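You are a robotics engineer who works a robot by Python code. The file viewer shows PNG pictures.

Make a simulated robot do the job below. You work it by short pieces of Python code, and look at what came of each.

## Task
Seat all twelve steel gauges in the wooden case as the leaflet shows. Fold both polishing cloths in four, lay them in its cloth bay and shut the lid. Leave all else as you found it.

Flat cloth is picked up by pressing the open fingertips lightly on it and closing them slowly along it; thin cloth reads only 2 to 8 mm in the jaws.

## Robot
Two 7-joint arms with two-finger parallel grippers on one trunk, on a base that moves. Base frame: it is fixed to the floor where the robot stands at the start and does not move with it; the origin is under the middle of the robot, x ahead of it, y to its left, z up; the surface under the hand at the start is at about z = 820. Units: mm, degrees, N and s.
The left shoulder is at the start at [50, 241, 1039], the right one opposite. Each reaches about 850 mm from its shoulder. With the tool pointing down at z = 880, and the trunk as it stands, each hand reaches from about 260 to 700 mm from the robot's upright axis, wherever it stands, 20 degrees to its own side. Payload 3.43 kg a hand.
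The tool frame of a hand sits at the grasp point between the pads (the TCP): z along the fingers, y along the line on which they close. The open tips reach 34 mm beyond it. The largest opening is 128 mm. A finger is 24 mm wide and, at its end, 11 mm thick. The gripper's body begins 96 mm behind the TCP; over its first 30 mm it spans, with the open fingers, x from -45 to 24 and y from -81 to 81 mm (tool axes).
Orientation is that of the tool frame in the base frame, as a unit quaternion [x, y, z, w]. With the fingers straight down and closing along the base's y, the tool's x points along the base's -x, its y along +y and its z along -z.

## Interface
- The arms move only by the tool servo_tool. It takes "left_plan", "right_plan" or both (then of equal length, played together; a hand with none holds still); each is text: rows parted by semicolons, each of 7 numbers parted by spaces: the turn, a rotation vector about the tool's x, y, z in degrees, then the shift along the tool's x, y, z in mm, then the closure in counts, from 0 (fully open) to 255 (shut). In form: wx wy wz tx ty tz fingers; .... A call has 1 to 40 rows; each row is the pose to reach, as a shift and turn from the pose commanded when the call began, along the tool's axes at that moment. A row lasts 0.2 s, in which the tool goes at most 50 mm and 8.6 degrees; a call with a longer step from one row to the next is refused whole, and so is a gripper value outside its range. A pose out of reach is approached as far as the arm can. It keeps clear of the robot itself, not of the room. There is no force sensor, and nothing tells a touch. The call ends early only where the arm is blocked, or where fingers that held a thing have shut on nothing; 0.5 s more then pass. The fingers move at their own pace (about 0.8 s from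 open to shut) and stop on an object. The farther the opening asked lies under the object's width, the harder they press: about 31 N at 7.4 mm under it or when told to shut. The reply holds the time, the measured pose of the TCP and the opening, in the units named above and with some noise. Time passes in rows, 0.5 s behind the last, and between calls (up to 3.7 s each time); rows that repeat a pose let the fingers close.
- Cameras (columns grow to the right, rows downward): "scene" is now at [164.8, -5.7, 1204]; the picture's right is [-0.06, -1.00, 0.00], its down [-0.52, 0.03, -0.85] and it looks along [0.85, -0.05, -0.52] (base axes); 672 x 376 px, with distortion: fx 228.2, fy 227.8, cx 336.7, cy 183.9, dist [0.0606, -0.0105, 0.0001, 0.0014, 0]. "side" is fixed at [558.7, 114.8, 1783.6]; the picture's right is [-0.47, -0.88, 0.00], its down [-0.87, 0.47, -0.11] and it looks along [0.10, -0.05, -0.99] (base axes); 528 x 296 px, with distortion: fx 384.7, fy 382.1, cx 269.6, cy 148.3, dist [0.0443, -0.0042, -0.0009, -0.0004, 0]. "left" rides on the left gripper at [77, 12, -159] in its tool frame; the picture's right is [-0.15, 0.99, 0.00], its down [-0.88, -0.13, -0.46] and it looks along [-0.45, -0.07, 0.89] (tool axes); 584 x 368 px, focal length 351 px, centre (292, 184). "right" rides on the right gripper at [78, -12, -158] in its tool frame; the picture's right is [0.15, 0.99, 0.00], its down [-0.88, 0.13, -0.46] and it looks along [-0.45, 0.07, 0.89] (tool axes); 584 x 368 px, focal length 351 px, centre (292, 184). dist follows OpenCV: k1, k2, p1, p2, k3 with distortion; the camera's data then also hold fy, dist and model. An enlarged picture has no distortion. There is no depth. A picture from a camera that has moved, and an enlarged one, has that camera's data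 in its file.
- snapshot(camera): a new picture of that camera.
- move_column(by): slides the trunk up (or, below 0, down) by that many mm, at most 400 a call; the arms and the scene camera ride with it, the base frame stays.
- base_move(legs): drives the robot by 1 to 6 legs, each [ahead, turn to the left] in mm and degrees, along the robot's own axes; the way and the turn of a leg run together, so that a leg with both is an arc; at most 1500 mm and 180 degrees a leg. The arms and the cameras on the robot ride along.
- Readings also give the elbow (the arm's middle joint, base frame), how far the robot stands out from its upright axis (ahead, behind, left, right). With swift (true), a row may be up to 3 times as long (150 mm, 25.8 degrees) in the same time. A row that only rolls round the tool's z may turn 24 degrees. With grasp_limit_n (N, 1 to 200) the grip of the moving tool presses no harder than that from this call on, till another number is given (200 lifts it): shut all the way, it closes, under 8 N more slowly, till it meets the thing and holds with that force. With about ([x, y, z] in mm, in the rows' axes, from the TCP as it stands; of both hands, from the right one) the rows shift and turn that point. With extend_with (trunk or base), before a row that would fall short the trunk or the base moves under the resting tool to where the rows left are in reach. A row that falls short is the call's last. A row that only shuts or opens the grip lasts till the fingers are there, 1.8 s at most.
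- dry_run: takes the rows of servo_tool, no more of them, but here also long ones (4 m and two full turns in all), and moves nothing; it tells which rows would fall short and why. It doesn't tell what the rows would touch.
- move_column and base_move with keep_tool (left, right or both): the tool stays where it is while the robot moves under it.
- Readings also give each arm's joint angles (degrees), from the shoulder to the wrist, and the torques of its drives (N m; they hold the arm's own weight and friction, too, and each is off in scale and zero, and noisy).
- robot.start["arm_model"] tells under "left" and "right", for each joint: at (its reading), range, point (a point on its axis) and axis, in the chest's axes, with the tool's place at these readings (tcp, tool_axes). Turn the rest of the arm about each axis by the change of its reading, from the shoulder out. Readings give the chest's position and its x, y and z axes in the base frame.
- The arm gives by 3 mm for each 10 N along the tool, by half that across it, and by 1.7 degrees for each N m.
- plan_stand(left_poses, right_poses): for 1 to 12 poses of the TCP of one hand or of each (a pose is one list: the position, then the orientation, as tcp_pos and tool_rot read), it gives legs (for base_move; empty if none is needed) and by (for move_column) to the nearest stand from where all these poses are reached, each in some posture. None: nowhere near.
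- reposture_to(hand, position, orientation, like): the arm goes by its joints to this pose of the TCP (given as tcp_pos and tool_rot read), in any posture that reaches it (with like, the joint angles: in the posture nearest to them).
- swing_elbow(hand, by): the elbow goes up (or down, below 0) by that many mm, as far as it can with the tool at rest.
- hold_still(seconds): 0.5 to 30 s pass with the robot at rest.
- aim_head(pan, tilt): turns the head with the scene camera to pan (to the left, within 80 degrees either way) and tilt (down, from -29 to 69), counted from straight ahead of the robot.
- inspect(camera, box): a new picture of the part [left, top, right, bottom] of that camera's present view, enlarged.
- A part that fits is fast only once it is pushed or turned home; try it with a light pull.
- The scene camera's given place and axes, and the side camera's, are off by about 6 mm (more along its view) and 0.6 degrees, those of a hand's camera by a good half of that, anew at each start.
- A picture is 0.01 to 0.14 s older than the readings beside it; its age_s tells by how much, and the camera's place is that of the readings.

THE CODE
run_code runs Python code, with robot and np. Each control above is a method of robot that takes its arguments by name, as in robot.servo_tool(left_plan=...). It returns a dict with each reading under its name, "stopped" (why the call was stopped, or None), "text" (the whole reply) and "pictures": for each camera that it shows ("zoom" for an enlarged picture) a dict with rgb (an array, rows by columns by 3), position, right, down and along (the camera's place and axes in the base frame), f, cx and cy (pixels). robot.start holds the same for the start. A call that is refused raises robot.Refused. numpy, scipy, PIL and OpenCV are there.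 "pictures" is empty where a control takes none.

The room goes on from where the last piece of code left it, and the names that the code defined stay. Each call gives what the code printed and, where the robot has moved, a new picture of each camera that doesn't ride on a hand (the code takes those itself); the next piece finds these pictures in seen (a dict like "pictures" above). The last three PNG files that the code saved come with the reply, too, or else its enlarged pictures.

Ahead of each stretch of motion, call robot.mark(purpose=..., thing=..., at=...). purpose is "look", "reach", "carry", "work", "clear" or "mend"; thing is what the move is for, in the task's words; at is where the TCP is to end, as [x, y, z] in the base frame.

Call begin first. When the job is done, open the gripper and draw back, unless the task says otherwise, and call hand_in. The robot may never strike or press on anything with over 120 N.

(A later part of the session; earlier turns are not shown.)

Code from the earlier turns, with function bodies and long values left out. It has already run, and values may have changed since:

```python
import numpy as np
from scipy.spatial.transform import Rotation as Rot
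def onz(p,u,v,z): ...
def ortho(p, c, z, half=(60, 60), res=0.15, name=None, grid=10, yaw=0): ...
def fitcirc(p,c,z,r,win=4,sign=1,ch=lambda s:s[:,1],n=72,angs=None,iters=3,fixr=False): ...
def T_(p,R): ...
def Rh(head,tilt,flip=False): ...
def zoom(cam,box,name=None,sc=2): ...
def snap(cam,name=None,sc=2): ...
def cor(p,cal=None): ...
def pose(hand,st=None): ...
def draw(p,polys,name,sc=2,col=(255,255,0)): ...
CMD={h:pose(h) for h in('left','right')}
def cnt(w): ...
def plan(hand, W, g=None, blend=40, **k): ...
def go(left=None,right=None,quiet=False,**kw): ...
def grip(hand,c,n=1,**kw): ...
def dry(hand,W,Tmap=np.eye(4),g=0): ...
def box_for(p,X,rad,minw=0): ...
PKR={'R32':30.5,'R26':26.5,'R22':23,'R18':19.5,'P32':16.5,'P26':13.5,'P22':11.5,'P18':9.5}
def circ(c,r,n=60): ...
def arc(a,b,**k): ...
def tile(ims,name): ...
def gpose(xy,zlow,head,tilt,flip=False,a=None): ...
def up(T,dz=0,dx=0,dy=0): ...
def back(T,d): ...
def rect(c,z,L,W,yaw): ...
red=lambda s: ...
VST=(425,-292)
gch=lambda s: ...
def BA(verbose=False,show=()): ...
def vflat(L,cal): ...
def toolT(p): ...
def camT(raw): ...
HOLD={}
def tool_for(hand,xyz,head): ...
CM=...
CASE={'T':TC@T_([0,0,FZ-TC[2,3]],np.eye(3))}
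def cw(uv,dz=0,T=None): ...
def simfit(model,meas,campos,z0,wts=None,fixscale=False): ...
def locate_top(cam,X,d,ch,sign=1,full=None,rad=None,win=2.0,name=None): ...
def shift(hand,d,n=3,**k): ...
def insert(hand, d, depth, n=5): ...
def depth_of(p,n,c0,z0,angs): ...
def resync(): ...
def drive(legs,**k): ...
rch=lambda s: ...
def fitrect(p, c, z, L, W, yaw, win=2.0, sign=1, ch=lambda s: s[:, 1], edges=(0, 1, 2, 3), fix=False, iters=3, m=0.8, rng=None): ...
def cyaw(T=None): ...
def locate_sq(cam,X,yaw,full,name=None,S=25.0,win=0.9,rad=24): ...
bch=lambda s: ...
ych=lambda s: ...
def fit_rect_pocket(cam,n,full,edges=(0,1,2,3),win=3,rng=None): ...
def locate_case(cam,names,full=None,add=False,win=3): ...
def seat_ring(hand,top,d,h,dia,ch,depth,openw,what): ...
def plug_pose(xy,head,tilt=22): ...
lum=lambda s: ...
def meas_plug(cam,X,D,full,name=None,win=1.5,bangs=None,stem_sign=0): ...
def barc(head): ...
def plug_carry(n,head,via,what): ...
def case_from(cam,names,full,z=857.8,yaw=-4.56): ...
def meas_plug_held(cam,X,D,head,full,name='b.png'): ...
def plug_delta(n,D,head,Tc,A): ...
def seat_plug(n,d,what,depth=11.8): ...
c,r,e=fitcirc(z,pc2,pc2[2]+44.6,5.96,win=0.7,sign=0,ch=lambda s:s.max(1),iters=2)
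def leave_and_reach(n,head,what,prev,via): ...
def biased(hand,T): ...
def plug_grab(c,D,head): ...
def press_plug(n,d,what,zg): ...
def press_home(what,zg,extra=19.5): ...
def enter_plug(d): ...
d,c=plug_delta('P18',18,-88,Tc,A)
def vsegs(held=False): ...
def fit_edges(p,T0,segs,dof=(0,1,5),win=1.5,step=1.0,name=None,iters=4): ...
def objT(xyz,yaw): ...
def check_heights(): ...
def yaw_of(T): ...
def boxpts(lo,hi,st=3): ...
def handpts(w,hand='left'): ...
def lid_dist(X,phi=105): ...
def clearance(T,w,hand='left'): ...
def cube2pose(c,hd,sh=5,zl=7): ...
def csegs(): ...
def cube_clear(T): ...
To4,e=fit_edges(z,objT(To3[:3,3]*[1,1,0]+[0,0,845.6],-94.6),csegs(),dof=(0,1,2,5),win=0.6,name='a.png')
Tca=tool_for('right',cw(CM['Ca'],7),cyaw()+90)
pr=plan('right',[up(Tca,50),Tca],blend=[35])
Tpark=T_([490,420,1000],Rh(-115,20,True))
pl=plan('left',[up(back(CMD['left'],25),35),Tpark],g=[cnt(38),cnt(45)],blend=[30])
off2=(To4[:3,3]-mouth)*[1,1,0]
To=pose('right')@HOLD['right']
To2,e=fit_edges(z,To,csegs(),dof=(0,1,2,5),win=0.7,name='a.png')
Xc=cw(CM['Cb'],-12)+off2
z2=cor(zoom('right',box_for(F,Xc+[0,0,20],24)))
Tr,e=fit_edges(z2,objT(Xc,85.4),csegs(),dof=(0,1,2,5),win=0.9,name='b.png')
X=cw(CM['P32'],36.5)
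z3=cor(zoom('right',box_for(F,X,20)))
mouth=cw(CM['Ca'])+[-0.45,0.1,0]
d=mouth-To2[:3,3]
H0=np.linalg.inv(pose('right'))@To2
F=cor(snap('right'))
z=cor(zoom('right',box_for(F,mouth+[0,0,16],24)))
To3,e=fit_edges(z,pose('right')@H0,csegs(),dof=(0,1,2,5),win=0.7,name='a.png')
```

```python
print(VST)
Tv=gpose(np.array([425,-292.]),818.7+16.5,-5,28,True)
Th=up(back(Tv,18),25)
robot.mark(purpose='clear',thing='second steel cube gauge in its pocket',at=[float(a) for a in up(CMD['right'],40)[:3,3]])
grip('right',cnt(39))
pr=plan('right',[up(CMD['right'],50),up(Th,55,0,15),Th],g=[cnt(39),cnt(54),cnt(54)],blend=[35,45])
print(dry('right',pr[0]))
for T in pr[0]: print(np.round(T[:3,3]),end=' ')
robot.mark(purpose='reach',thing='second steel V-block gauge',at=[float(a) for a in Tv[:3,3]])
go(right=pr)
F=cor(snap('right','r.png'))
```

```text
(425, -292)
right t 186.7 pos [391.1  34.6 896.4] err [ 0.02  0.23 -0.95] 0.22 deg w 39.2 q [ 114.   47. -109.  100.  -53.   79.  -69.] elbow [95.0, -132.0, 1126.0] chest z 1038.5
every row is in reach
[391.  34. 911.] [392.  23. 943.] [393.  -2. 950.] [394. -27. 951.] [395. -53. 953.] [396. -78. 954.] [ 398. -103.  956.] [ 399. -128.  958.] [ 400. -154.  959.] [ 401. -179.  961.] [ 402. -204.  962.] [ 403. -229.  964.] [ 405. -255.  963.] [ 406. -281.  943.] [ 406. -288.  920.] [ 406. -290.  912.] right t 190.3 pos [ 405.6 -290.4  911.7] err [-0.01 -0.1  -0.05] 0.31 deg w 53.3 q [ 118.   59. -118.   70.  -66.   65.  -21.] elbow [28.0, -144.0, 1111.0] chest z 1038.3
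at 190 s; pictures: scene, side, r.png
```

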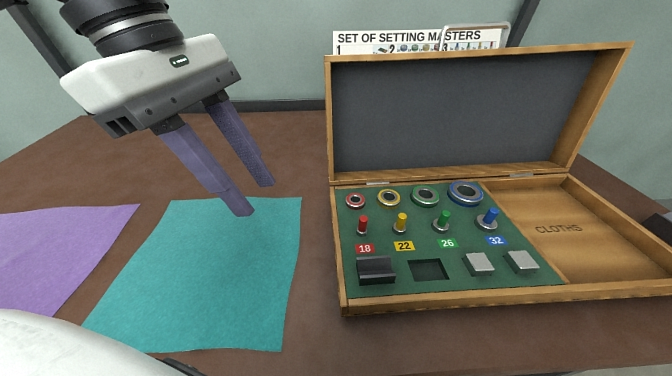

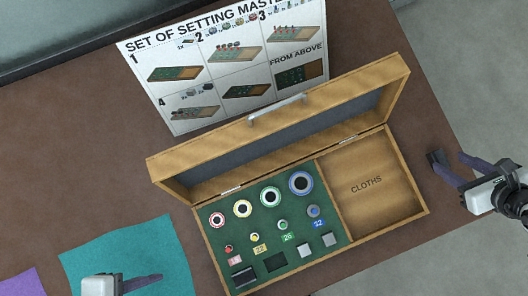

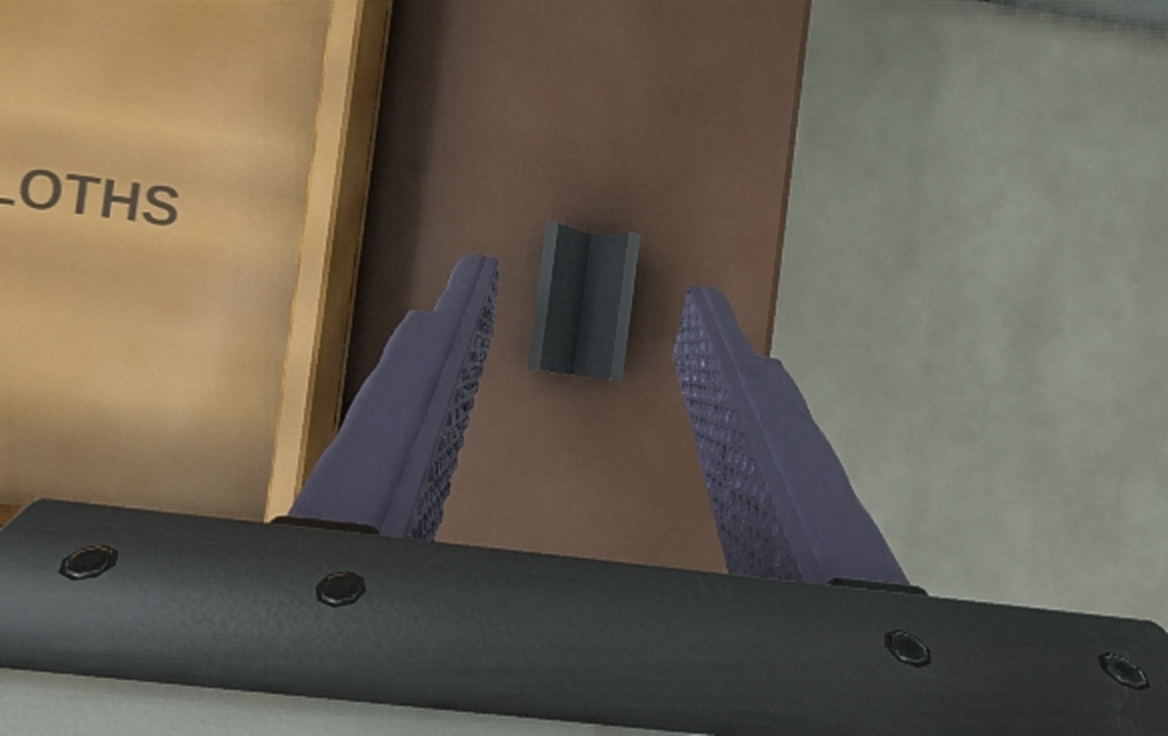

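```python
X=np.array([425,-292,818.7])
z=cor(zoom('right',box_for(F,X+[0,0,28],36)))
Tb,e=fit_edges(z,objT(X,-5),vsegs(),dof=(0,1,5),win=2.5)
Tb,e=fit_edges(z,Tb,vsegs(),dof=(0,1,2,5),win=1.0,name='a.png')
```

```text
fit [ 427.58 -291.14  818.7 ] ypr [-4.9  0.   0. ] e 0.048 n 308/308
fit [ 427.65 -291.17  818.23] ypr [-4.9  0.   0. ] e 0.026 n 308/308
at 190 s; pictures: a.png
```

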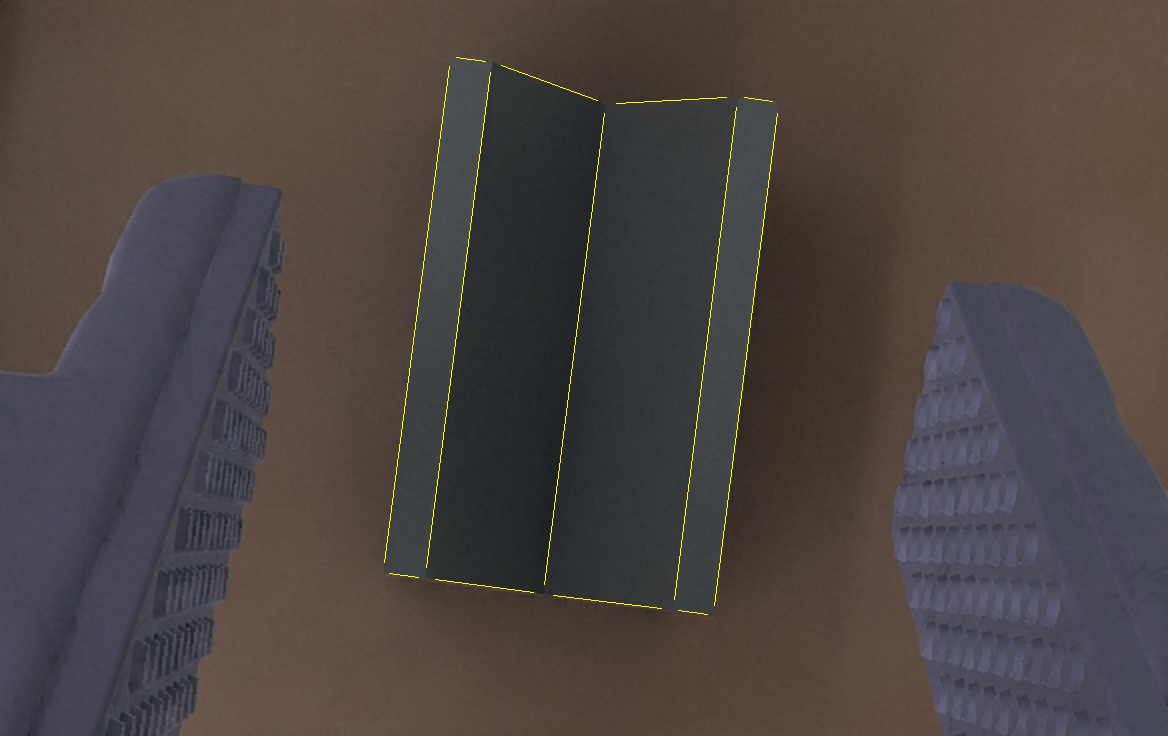

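```python
Tv=gpose(Tb[:2,3],818.3+15.5,-4.9,28,True)
go(right=plan('right',[up(back(Tv,8),4),Tv],g=[cnt(48),cnt(46)],blend=8,v=22))
grip('right',255)
F=cor(snap('right')); z=cor(zoom('right',box_for(F,Tb[:3,3]+[0,0,28],36)))
Tb2,e=fit_edges(z,Tb,vsegs(True),dof=(0,1,2,5),win=1.2,name='a.png')
HOLD['right']=np.linalg.inv(pose('right'))@Tb2; print(HOLD['right'])
CASE['T'][:3,3]+=[-0.45,0.1,0]
Tva=tool_for('right',cw(CM['Va'],7),cyaw()+90)
pr=plan('right',[up(CMD['right'],90),up(Tva,45),Tva],blend=[40,30])
print(dry('right',pr[0],g=255))
for T in pr[0]: print(np.round((T@HOLD['right'])[:3,3]),end=' ')
```

```text
right t 191.5 pos [ 417.1 -290.   869. ] err [ 0.43  0.23 -0.45] 0.26 deg w 47.5 q [ 113.   58. -120.   70.  -65.   58.  -21.] elbow [40.0, -146.0, 1100.0] chest z 1038.4
right t 192.3 pos [ 416.7 -290.2  869.3] err [ 0.03  0.03 -0.15] 0.26 deg w 31.7 q [ 113.   58. -120.   70.  -65.   59.  -22.] elbow [39.0, -146.0, 1100.0] chest z 1038.4
fit [ 427.61 -290.37  818.18] ypr [-4.81  0.    0.  ] e 0.036 n 248/248
[[  0.88  -0.     0.47 -14.2 ]
 [  0.    -1.    -0.    -0.63]
 [  0.47   0.    -0.88  50.3 ]
 [  0.     0.     0.     1.  ]]
every row is in reach
[ 428. -291.  832.] [ 428. -291.  870.] [ 427. -272.  904.] [ 426. -234.  909.] [ 424. -195.  909.] [ 423. -157.  909.] [ 421. -118.  909.] [419. -80. 909.] [417. -42. 909.] [415.  -4. 909.] [412.  34. 910.] [410.  71. 910.] [407. 109. 910.] [405. 146. 910.] [403. 178. 897.] [403. 180. 873.] [403. 180. 865.]
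at 192 s; pictures: scene, side, a.png
```

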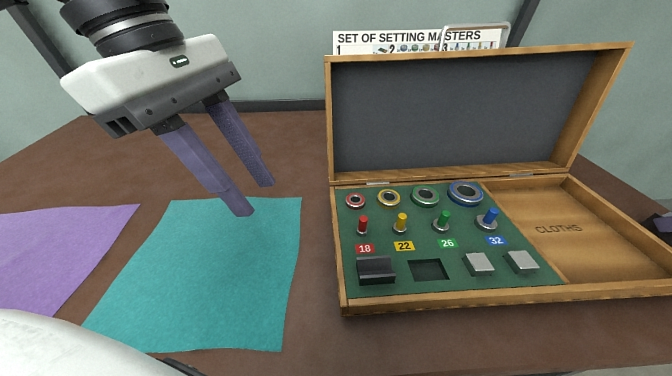

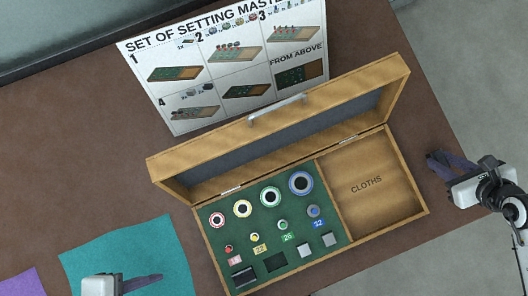

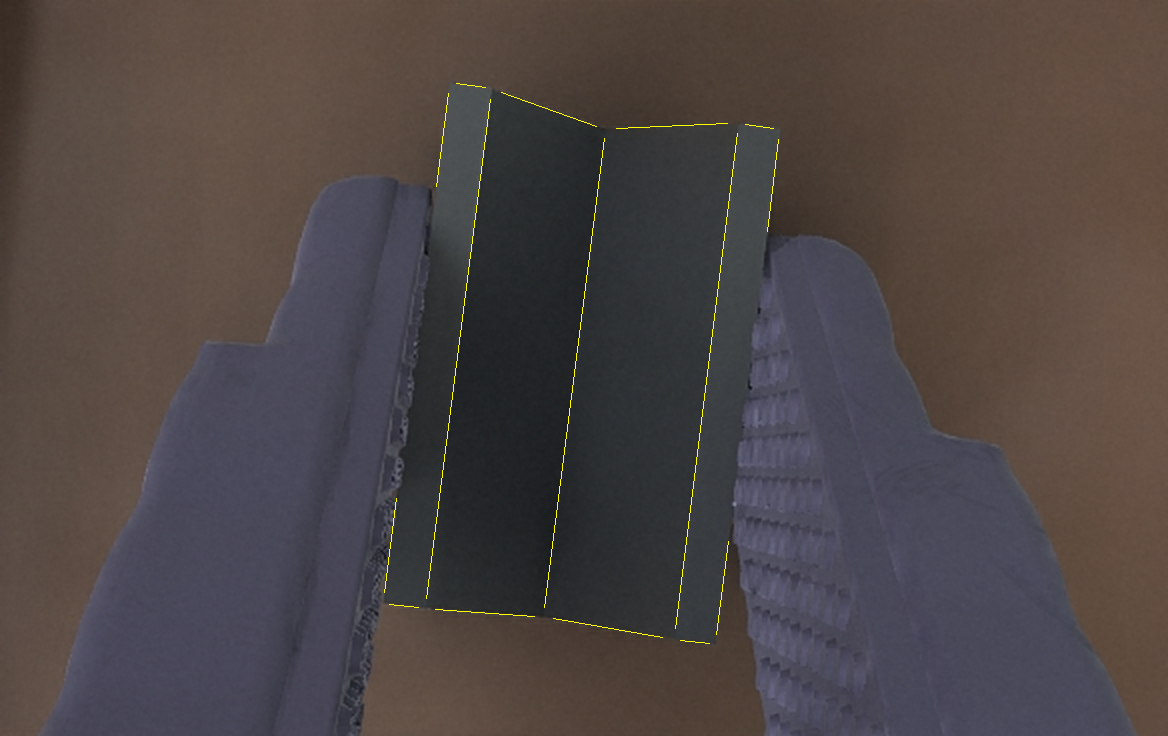

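```python
robot.mark(purpose='carry',thing='second steel V-block gauge to its long pocket',at=[float(a) for a in Tva[:3,3]])
go(right=pr)
F=cor(snap('right','r.png'))
To=pose('right')@HOLD['right']
z=cor(zoom('right',box_for(F,To[:3,3]+[0,0,25],38)))
To2,e=fit_edges(z,To,vsegs(True),dof=(0,1,2,3,4,5),win=1.2,name='a.png')
```

```text
right t 196.1 pos [402.4 169.6 915.3] err [-0.06  0.46 -1.02] 0.14 deg w 31.7 q [ 115.   36. -104.  108.  -48.   67.  -53.] elbow [146.0, -108.0, 1145.0] chest z 1037.8
fit [402.78 180.7  864.23] ypr [85.43  0.12  0.17] e 0.038 n 244/248
at 196 s; pictures: scene, side, r.png, a.png
```

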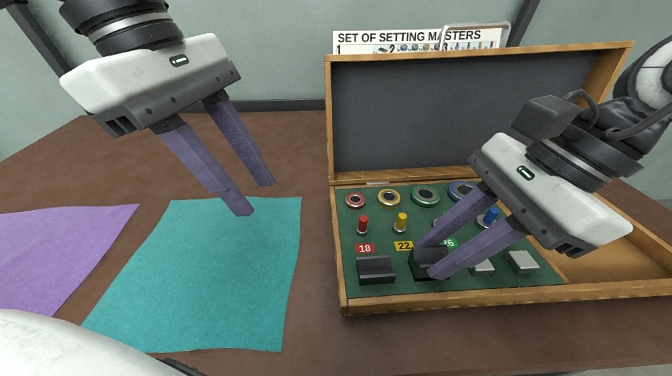

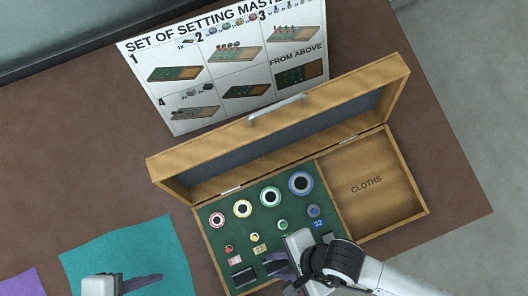

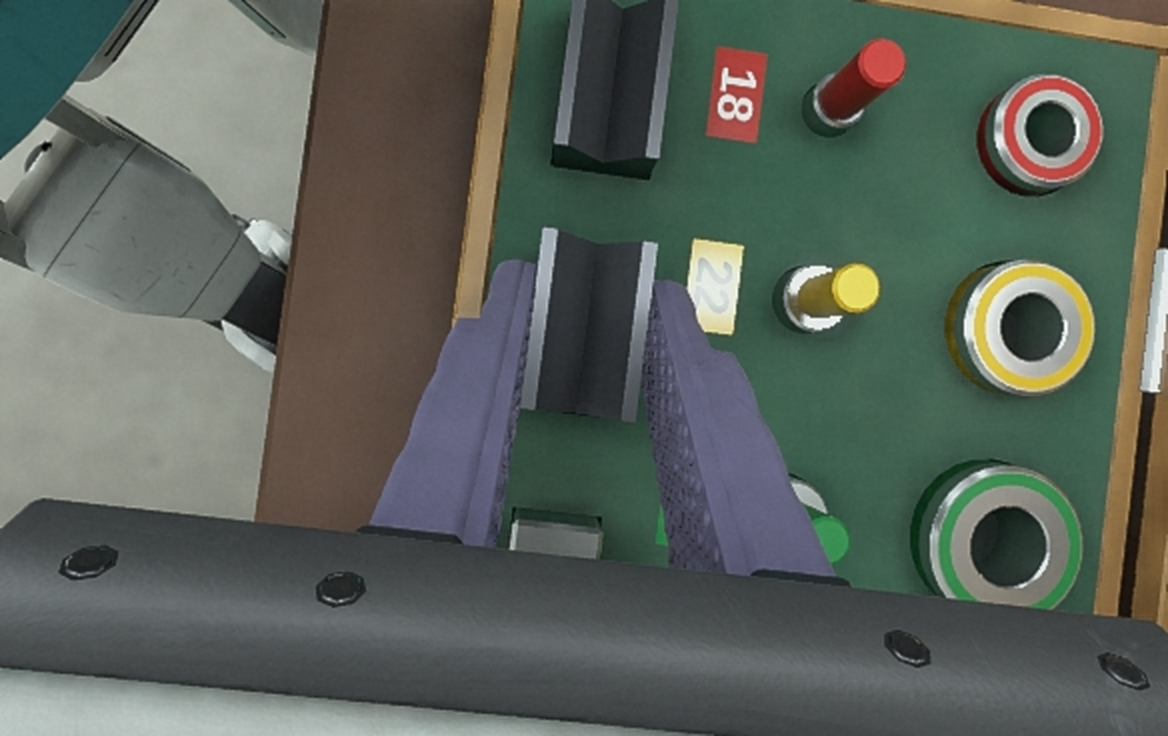

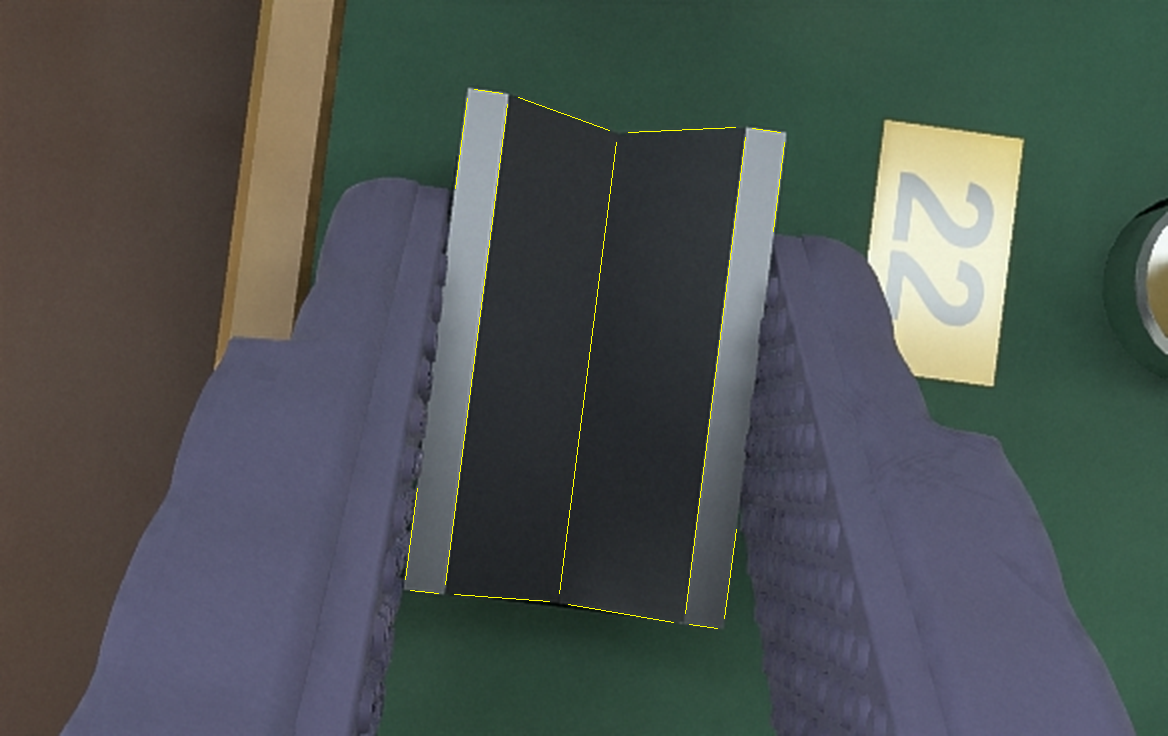

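```python
ims=[]
for n,ch in [('P22',ych),('P18',rch)]:
    X=cw(CM[n],36.5); z3=cor(zoom('right',box_for(F,cw(CM[n],18),30)))
    c,r,e=fitcirc(z3,X,X[2],5.5,win=1.5,sign=1,ch=ch); print(n,'top',c-X,2*r,e)
    ims.append(draw(z3,[circ(X,5.95),circ(X,5),circ(cw(CM[n]),PKR[n])],None))
ims[0].save('a.png'); ims[1].save('b.png')
z4=cor(zoom('right',box_for(F,cw(CM['Vb'],10),36)))
Tb1,e=fit_edges(z4,objT(cw(CM['Vb'],-12),85.44),vsegs(),dof=(0,1,2,5),win=1.5); print('Vb off',Tb1[:3,3]-cw(CM['Vb'],-12))
draw(z4,[rect(cw(CM['Vb']),858.2,33.6,51.6,cyaw())],'c.png')
```

```text
P22 top [ 0.89 -0.79  0.  ] 9.101050559178995 0.4534316638810565
P18 top [ 0.39 -0.45  0.  ] 9.46941555040017 0.4113929975621726
fit [408.81 259.93 846.2 ] ypr [85.47  0.    0.  ] e 0.024 n 268/308
Vb off [-0.1   0.13  0.  ]
at 196 s; pictures: a.png, b.png, c.png
```

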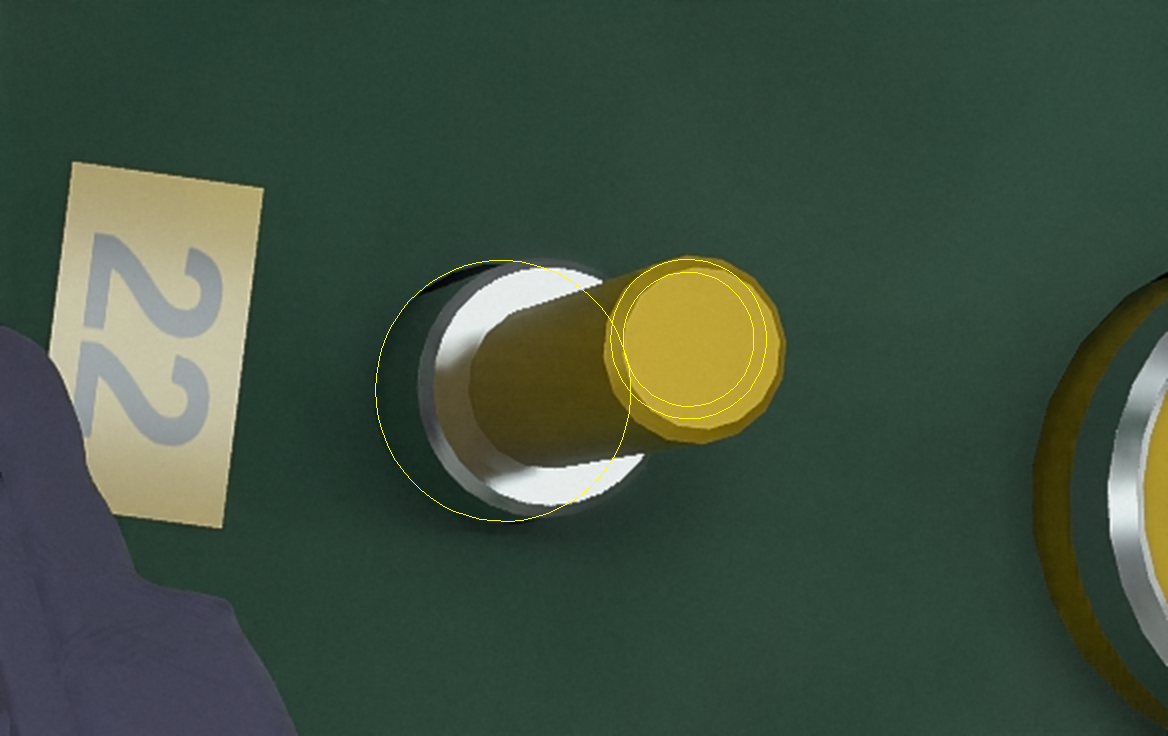

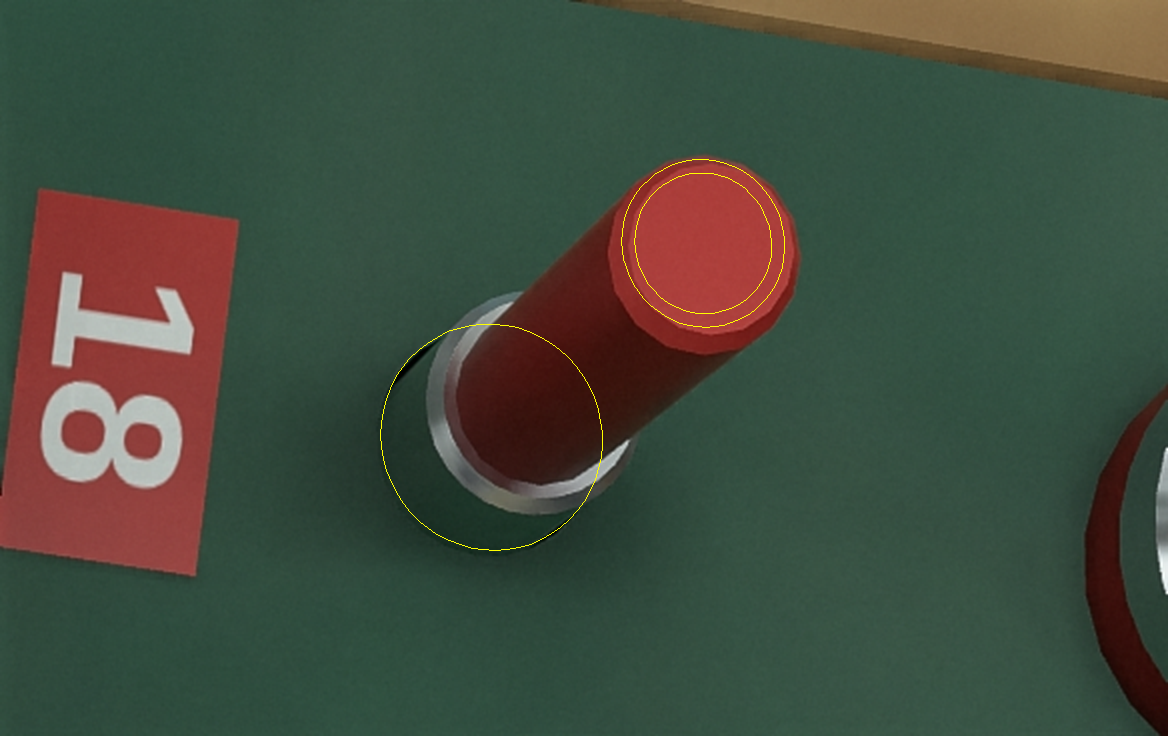

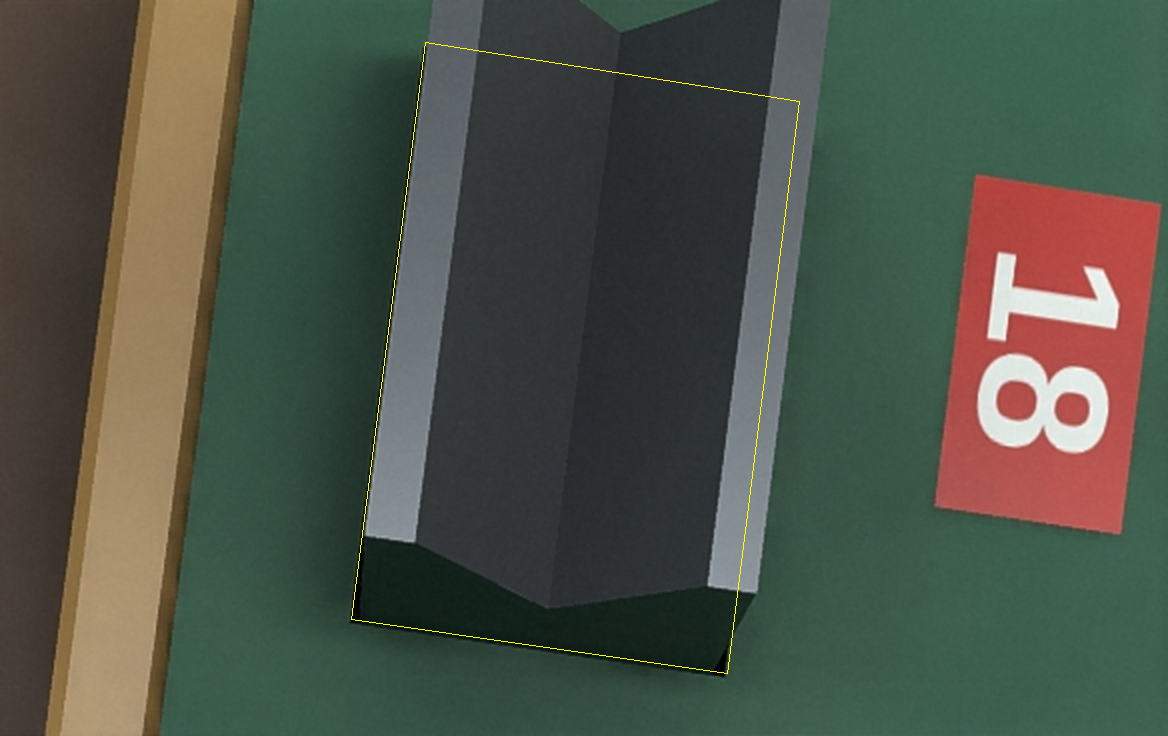

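```python
mouth=cw(CM['Va'])+[0,-0.25,0]; d=mouth-To2[:3,3]; print(d)
H0=np.linalg.inv(pose('right'))@To2
insert('right',d+[0,-0.1,0],11.3,n=6)
F=cor(snap('right')); z=cor(zoom('right',box_for(F,mouth+[0,0,16],38)))
To3,e=fit_edges(z,pose('right')@H0,vsegs(True),dof=(0,1,2,3,4,5),win=1.0,name='a.png')
print((np.linalg.inv(pose('right'))@To3)[:3,3]-H0[:3,3])
```

```text
[-0.19 -0.9  -6.03]
right t 198.0 pos [402.5 168.2 898.3] err [ 0.23  0.06 -0.69] 0.22 deg w 31.7 q [ 113.   36. -105.  109.  -50.   65.  -53.] elbow [148.0, -110.0, 1137.0] chest z 1037.8
fit [402.88 179.14 847.17] ypr [85.39  0.11  0.28] e 0.034 n 244/248
[-0.16  0.16 -0.02]
at 198 s; pictures: scene, side, a.png
```

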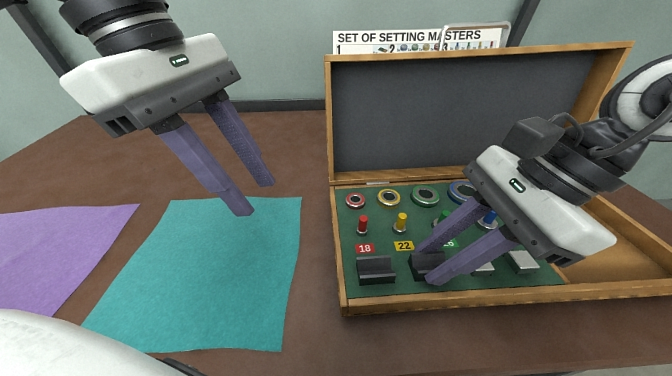

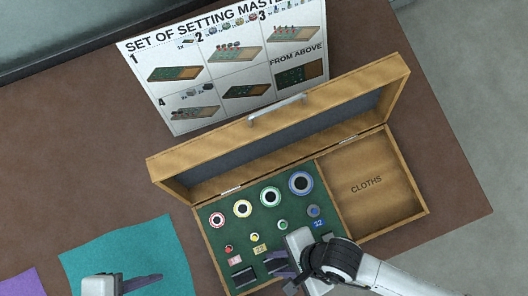

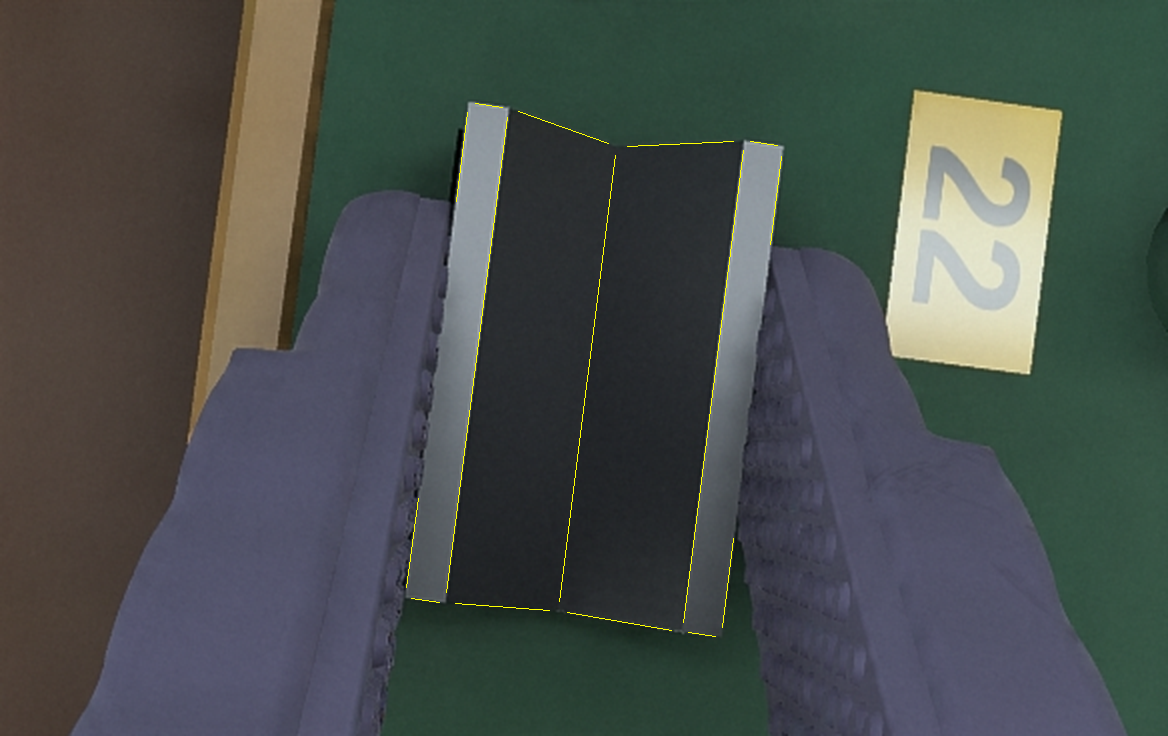

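```python
robot.mark(purpose='clear',thing='second steel V-block gauge in its pocket',at=[float(a) for a in up(CMD['right'],60)[:3,3]])
grip('right',cnt(44))
F=cor(snap('right')); z=cor(zoom('right',box_for(F,mouth+[0,0,16],38)))
To4,e=fit_edges(z,To3,vsegs(),dof=(0,1,2,3,4,5),win=1.0)
S=cor(snap('scene'))
zt=cor(zoom('scene',[70,180,320,365],'a.png'))
zp=cor(zoom('scene',[0,185,200,330],'b.png'))
zl=cor(zoom('left',[0,0,584,368],'c.png'))
```

```text
right t 198.8 pos [402.8 168.4 898.7] err [ 0.53  0.26 -0.29] 0.14 deg w 44.6 q [ 113.   36. -105.  109.  -50.   65.  -53.] elbow [148.0, -110.0, 1137.0] chest z 1037.9
fit [403.17 179.11 846.57] ypr [85.35  0.21  0.05] e 0.062 n 305/308
at 199 s; pictures: scene, side, a.png, b.png, c.png
```

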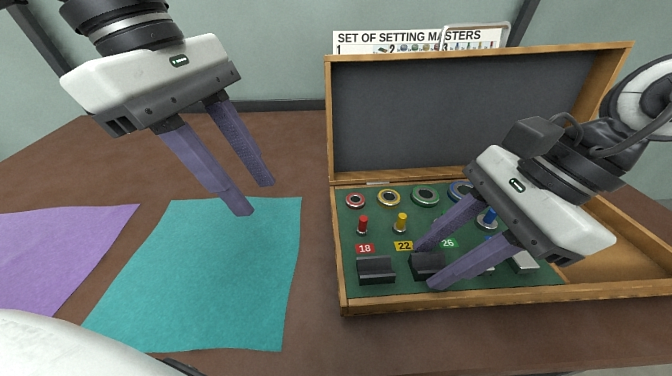

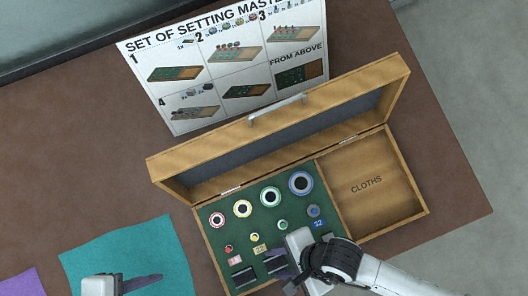

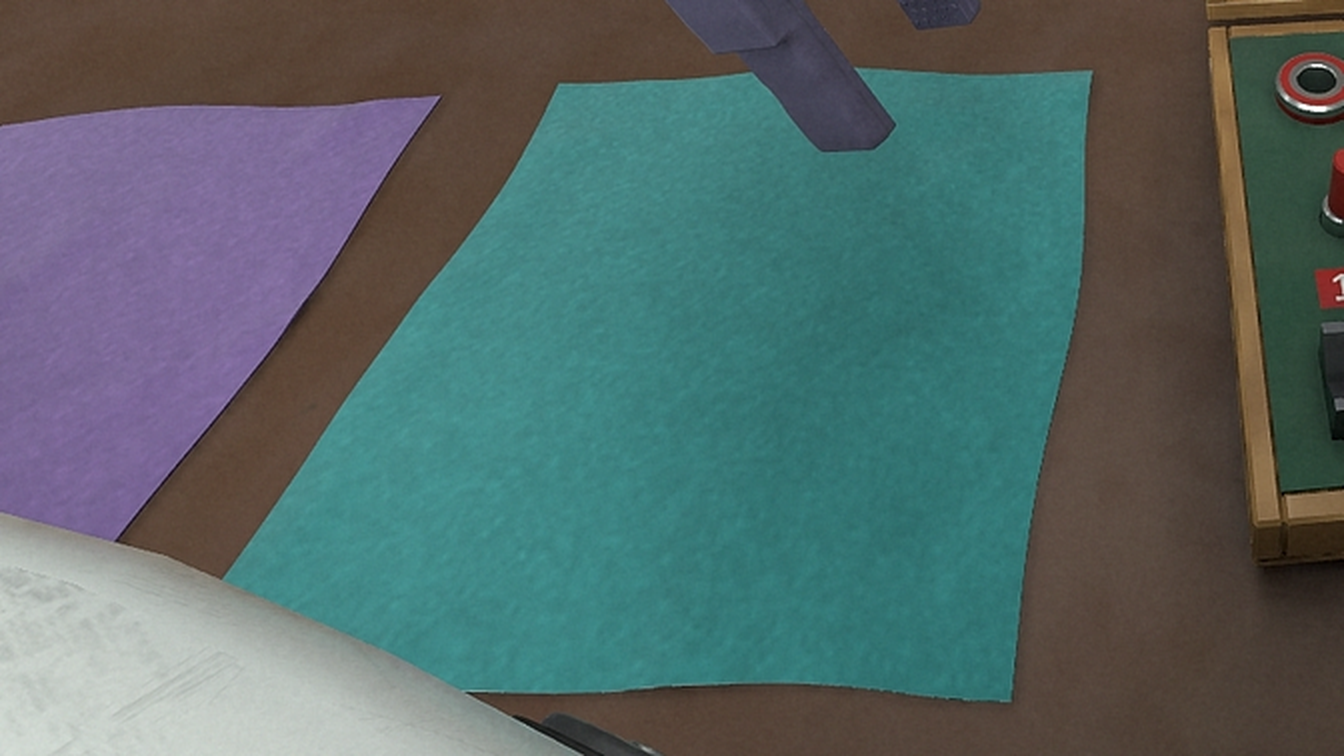

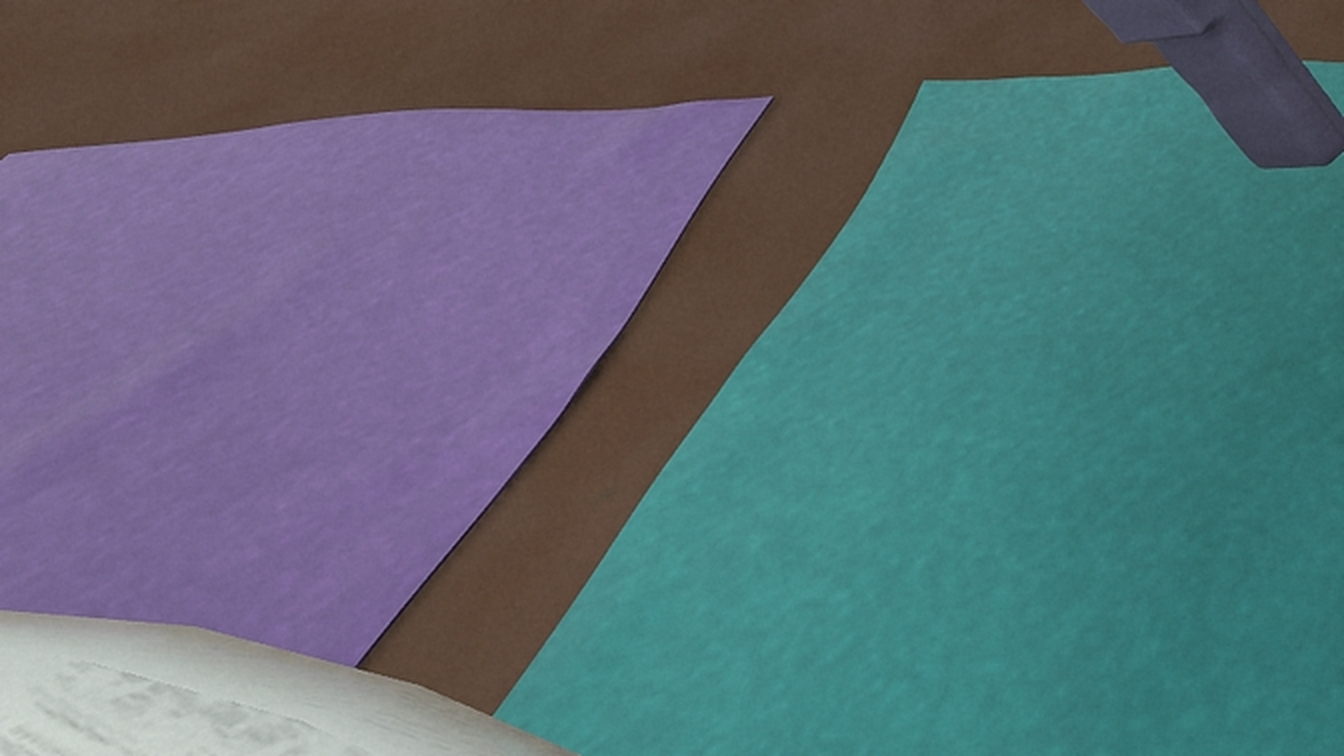

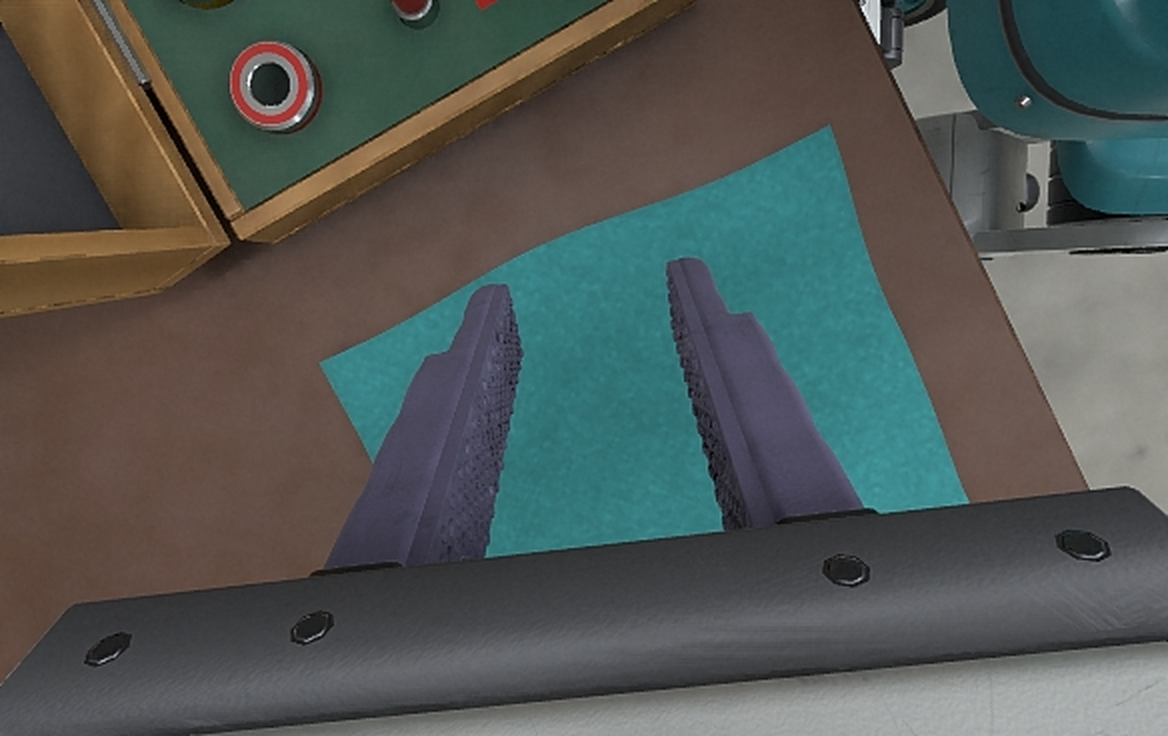

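```python
zz=zoom('side',[110,0,340,140],'a.png',sc=3)
zc=820.5
print('teal',[np.round(onz(zt,u/2,v/2,zc),1) for u,v in[(1092,71),(557,84),(1011,702)]])
print('teal Lcam',[np.round(onz(zl,u/2,v/2,zc-1),1) for u,v in[(319,362),(830,125)]])
print('purple',[np.round(onz(zp,u/2,v/2,zc),1) for u,v in[(773,96),(8,154),(357,666)]])
ortho(S,(520,560),zc,half=(260,480),res=0.8,name='b.png',grid=50)
```

```text
teal [array([625.5, 358.2, 820.5]), array([662.2, 637.8, 820.5]), array([345.9, 398. , 820.5])]
teal Lcam [array([625.7, 357.9, 819.5]), array([345.6, 398.7, 819.5])]
purple [array([663.2, 694.5, 820.5]), array([678.2, 974.2, 820.5]), array([446.1, 710.4, 820.5])]
at 199 s; pictures: a.png, b.png
```

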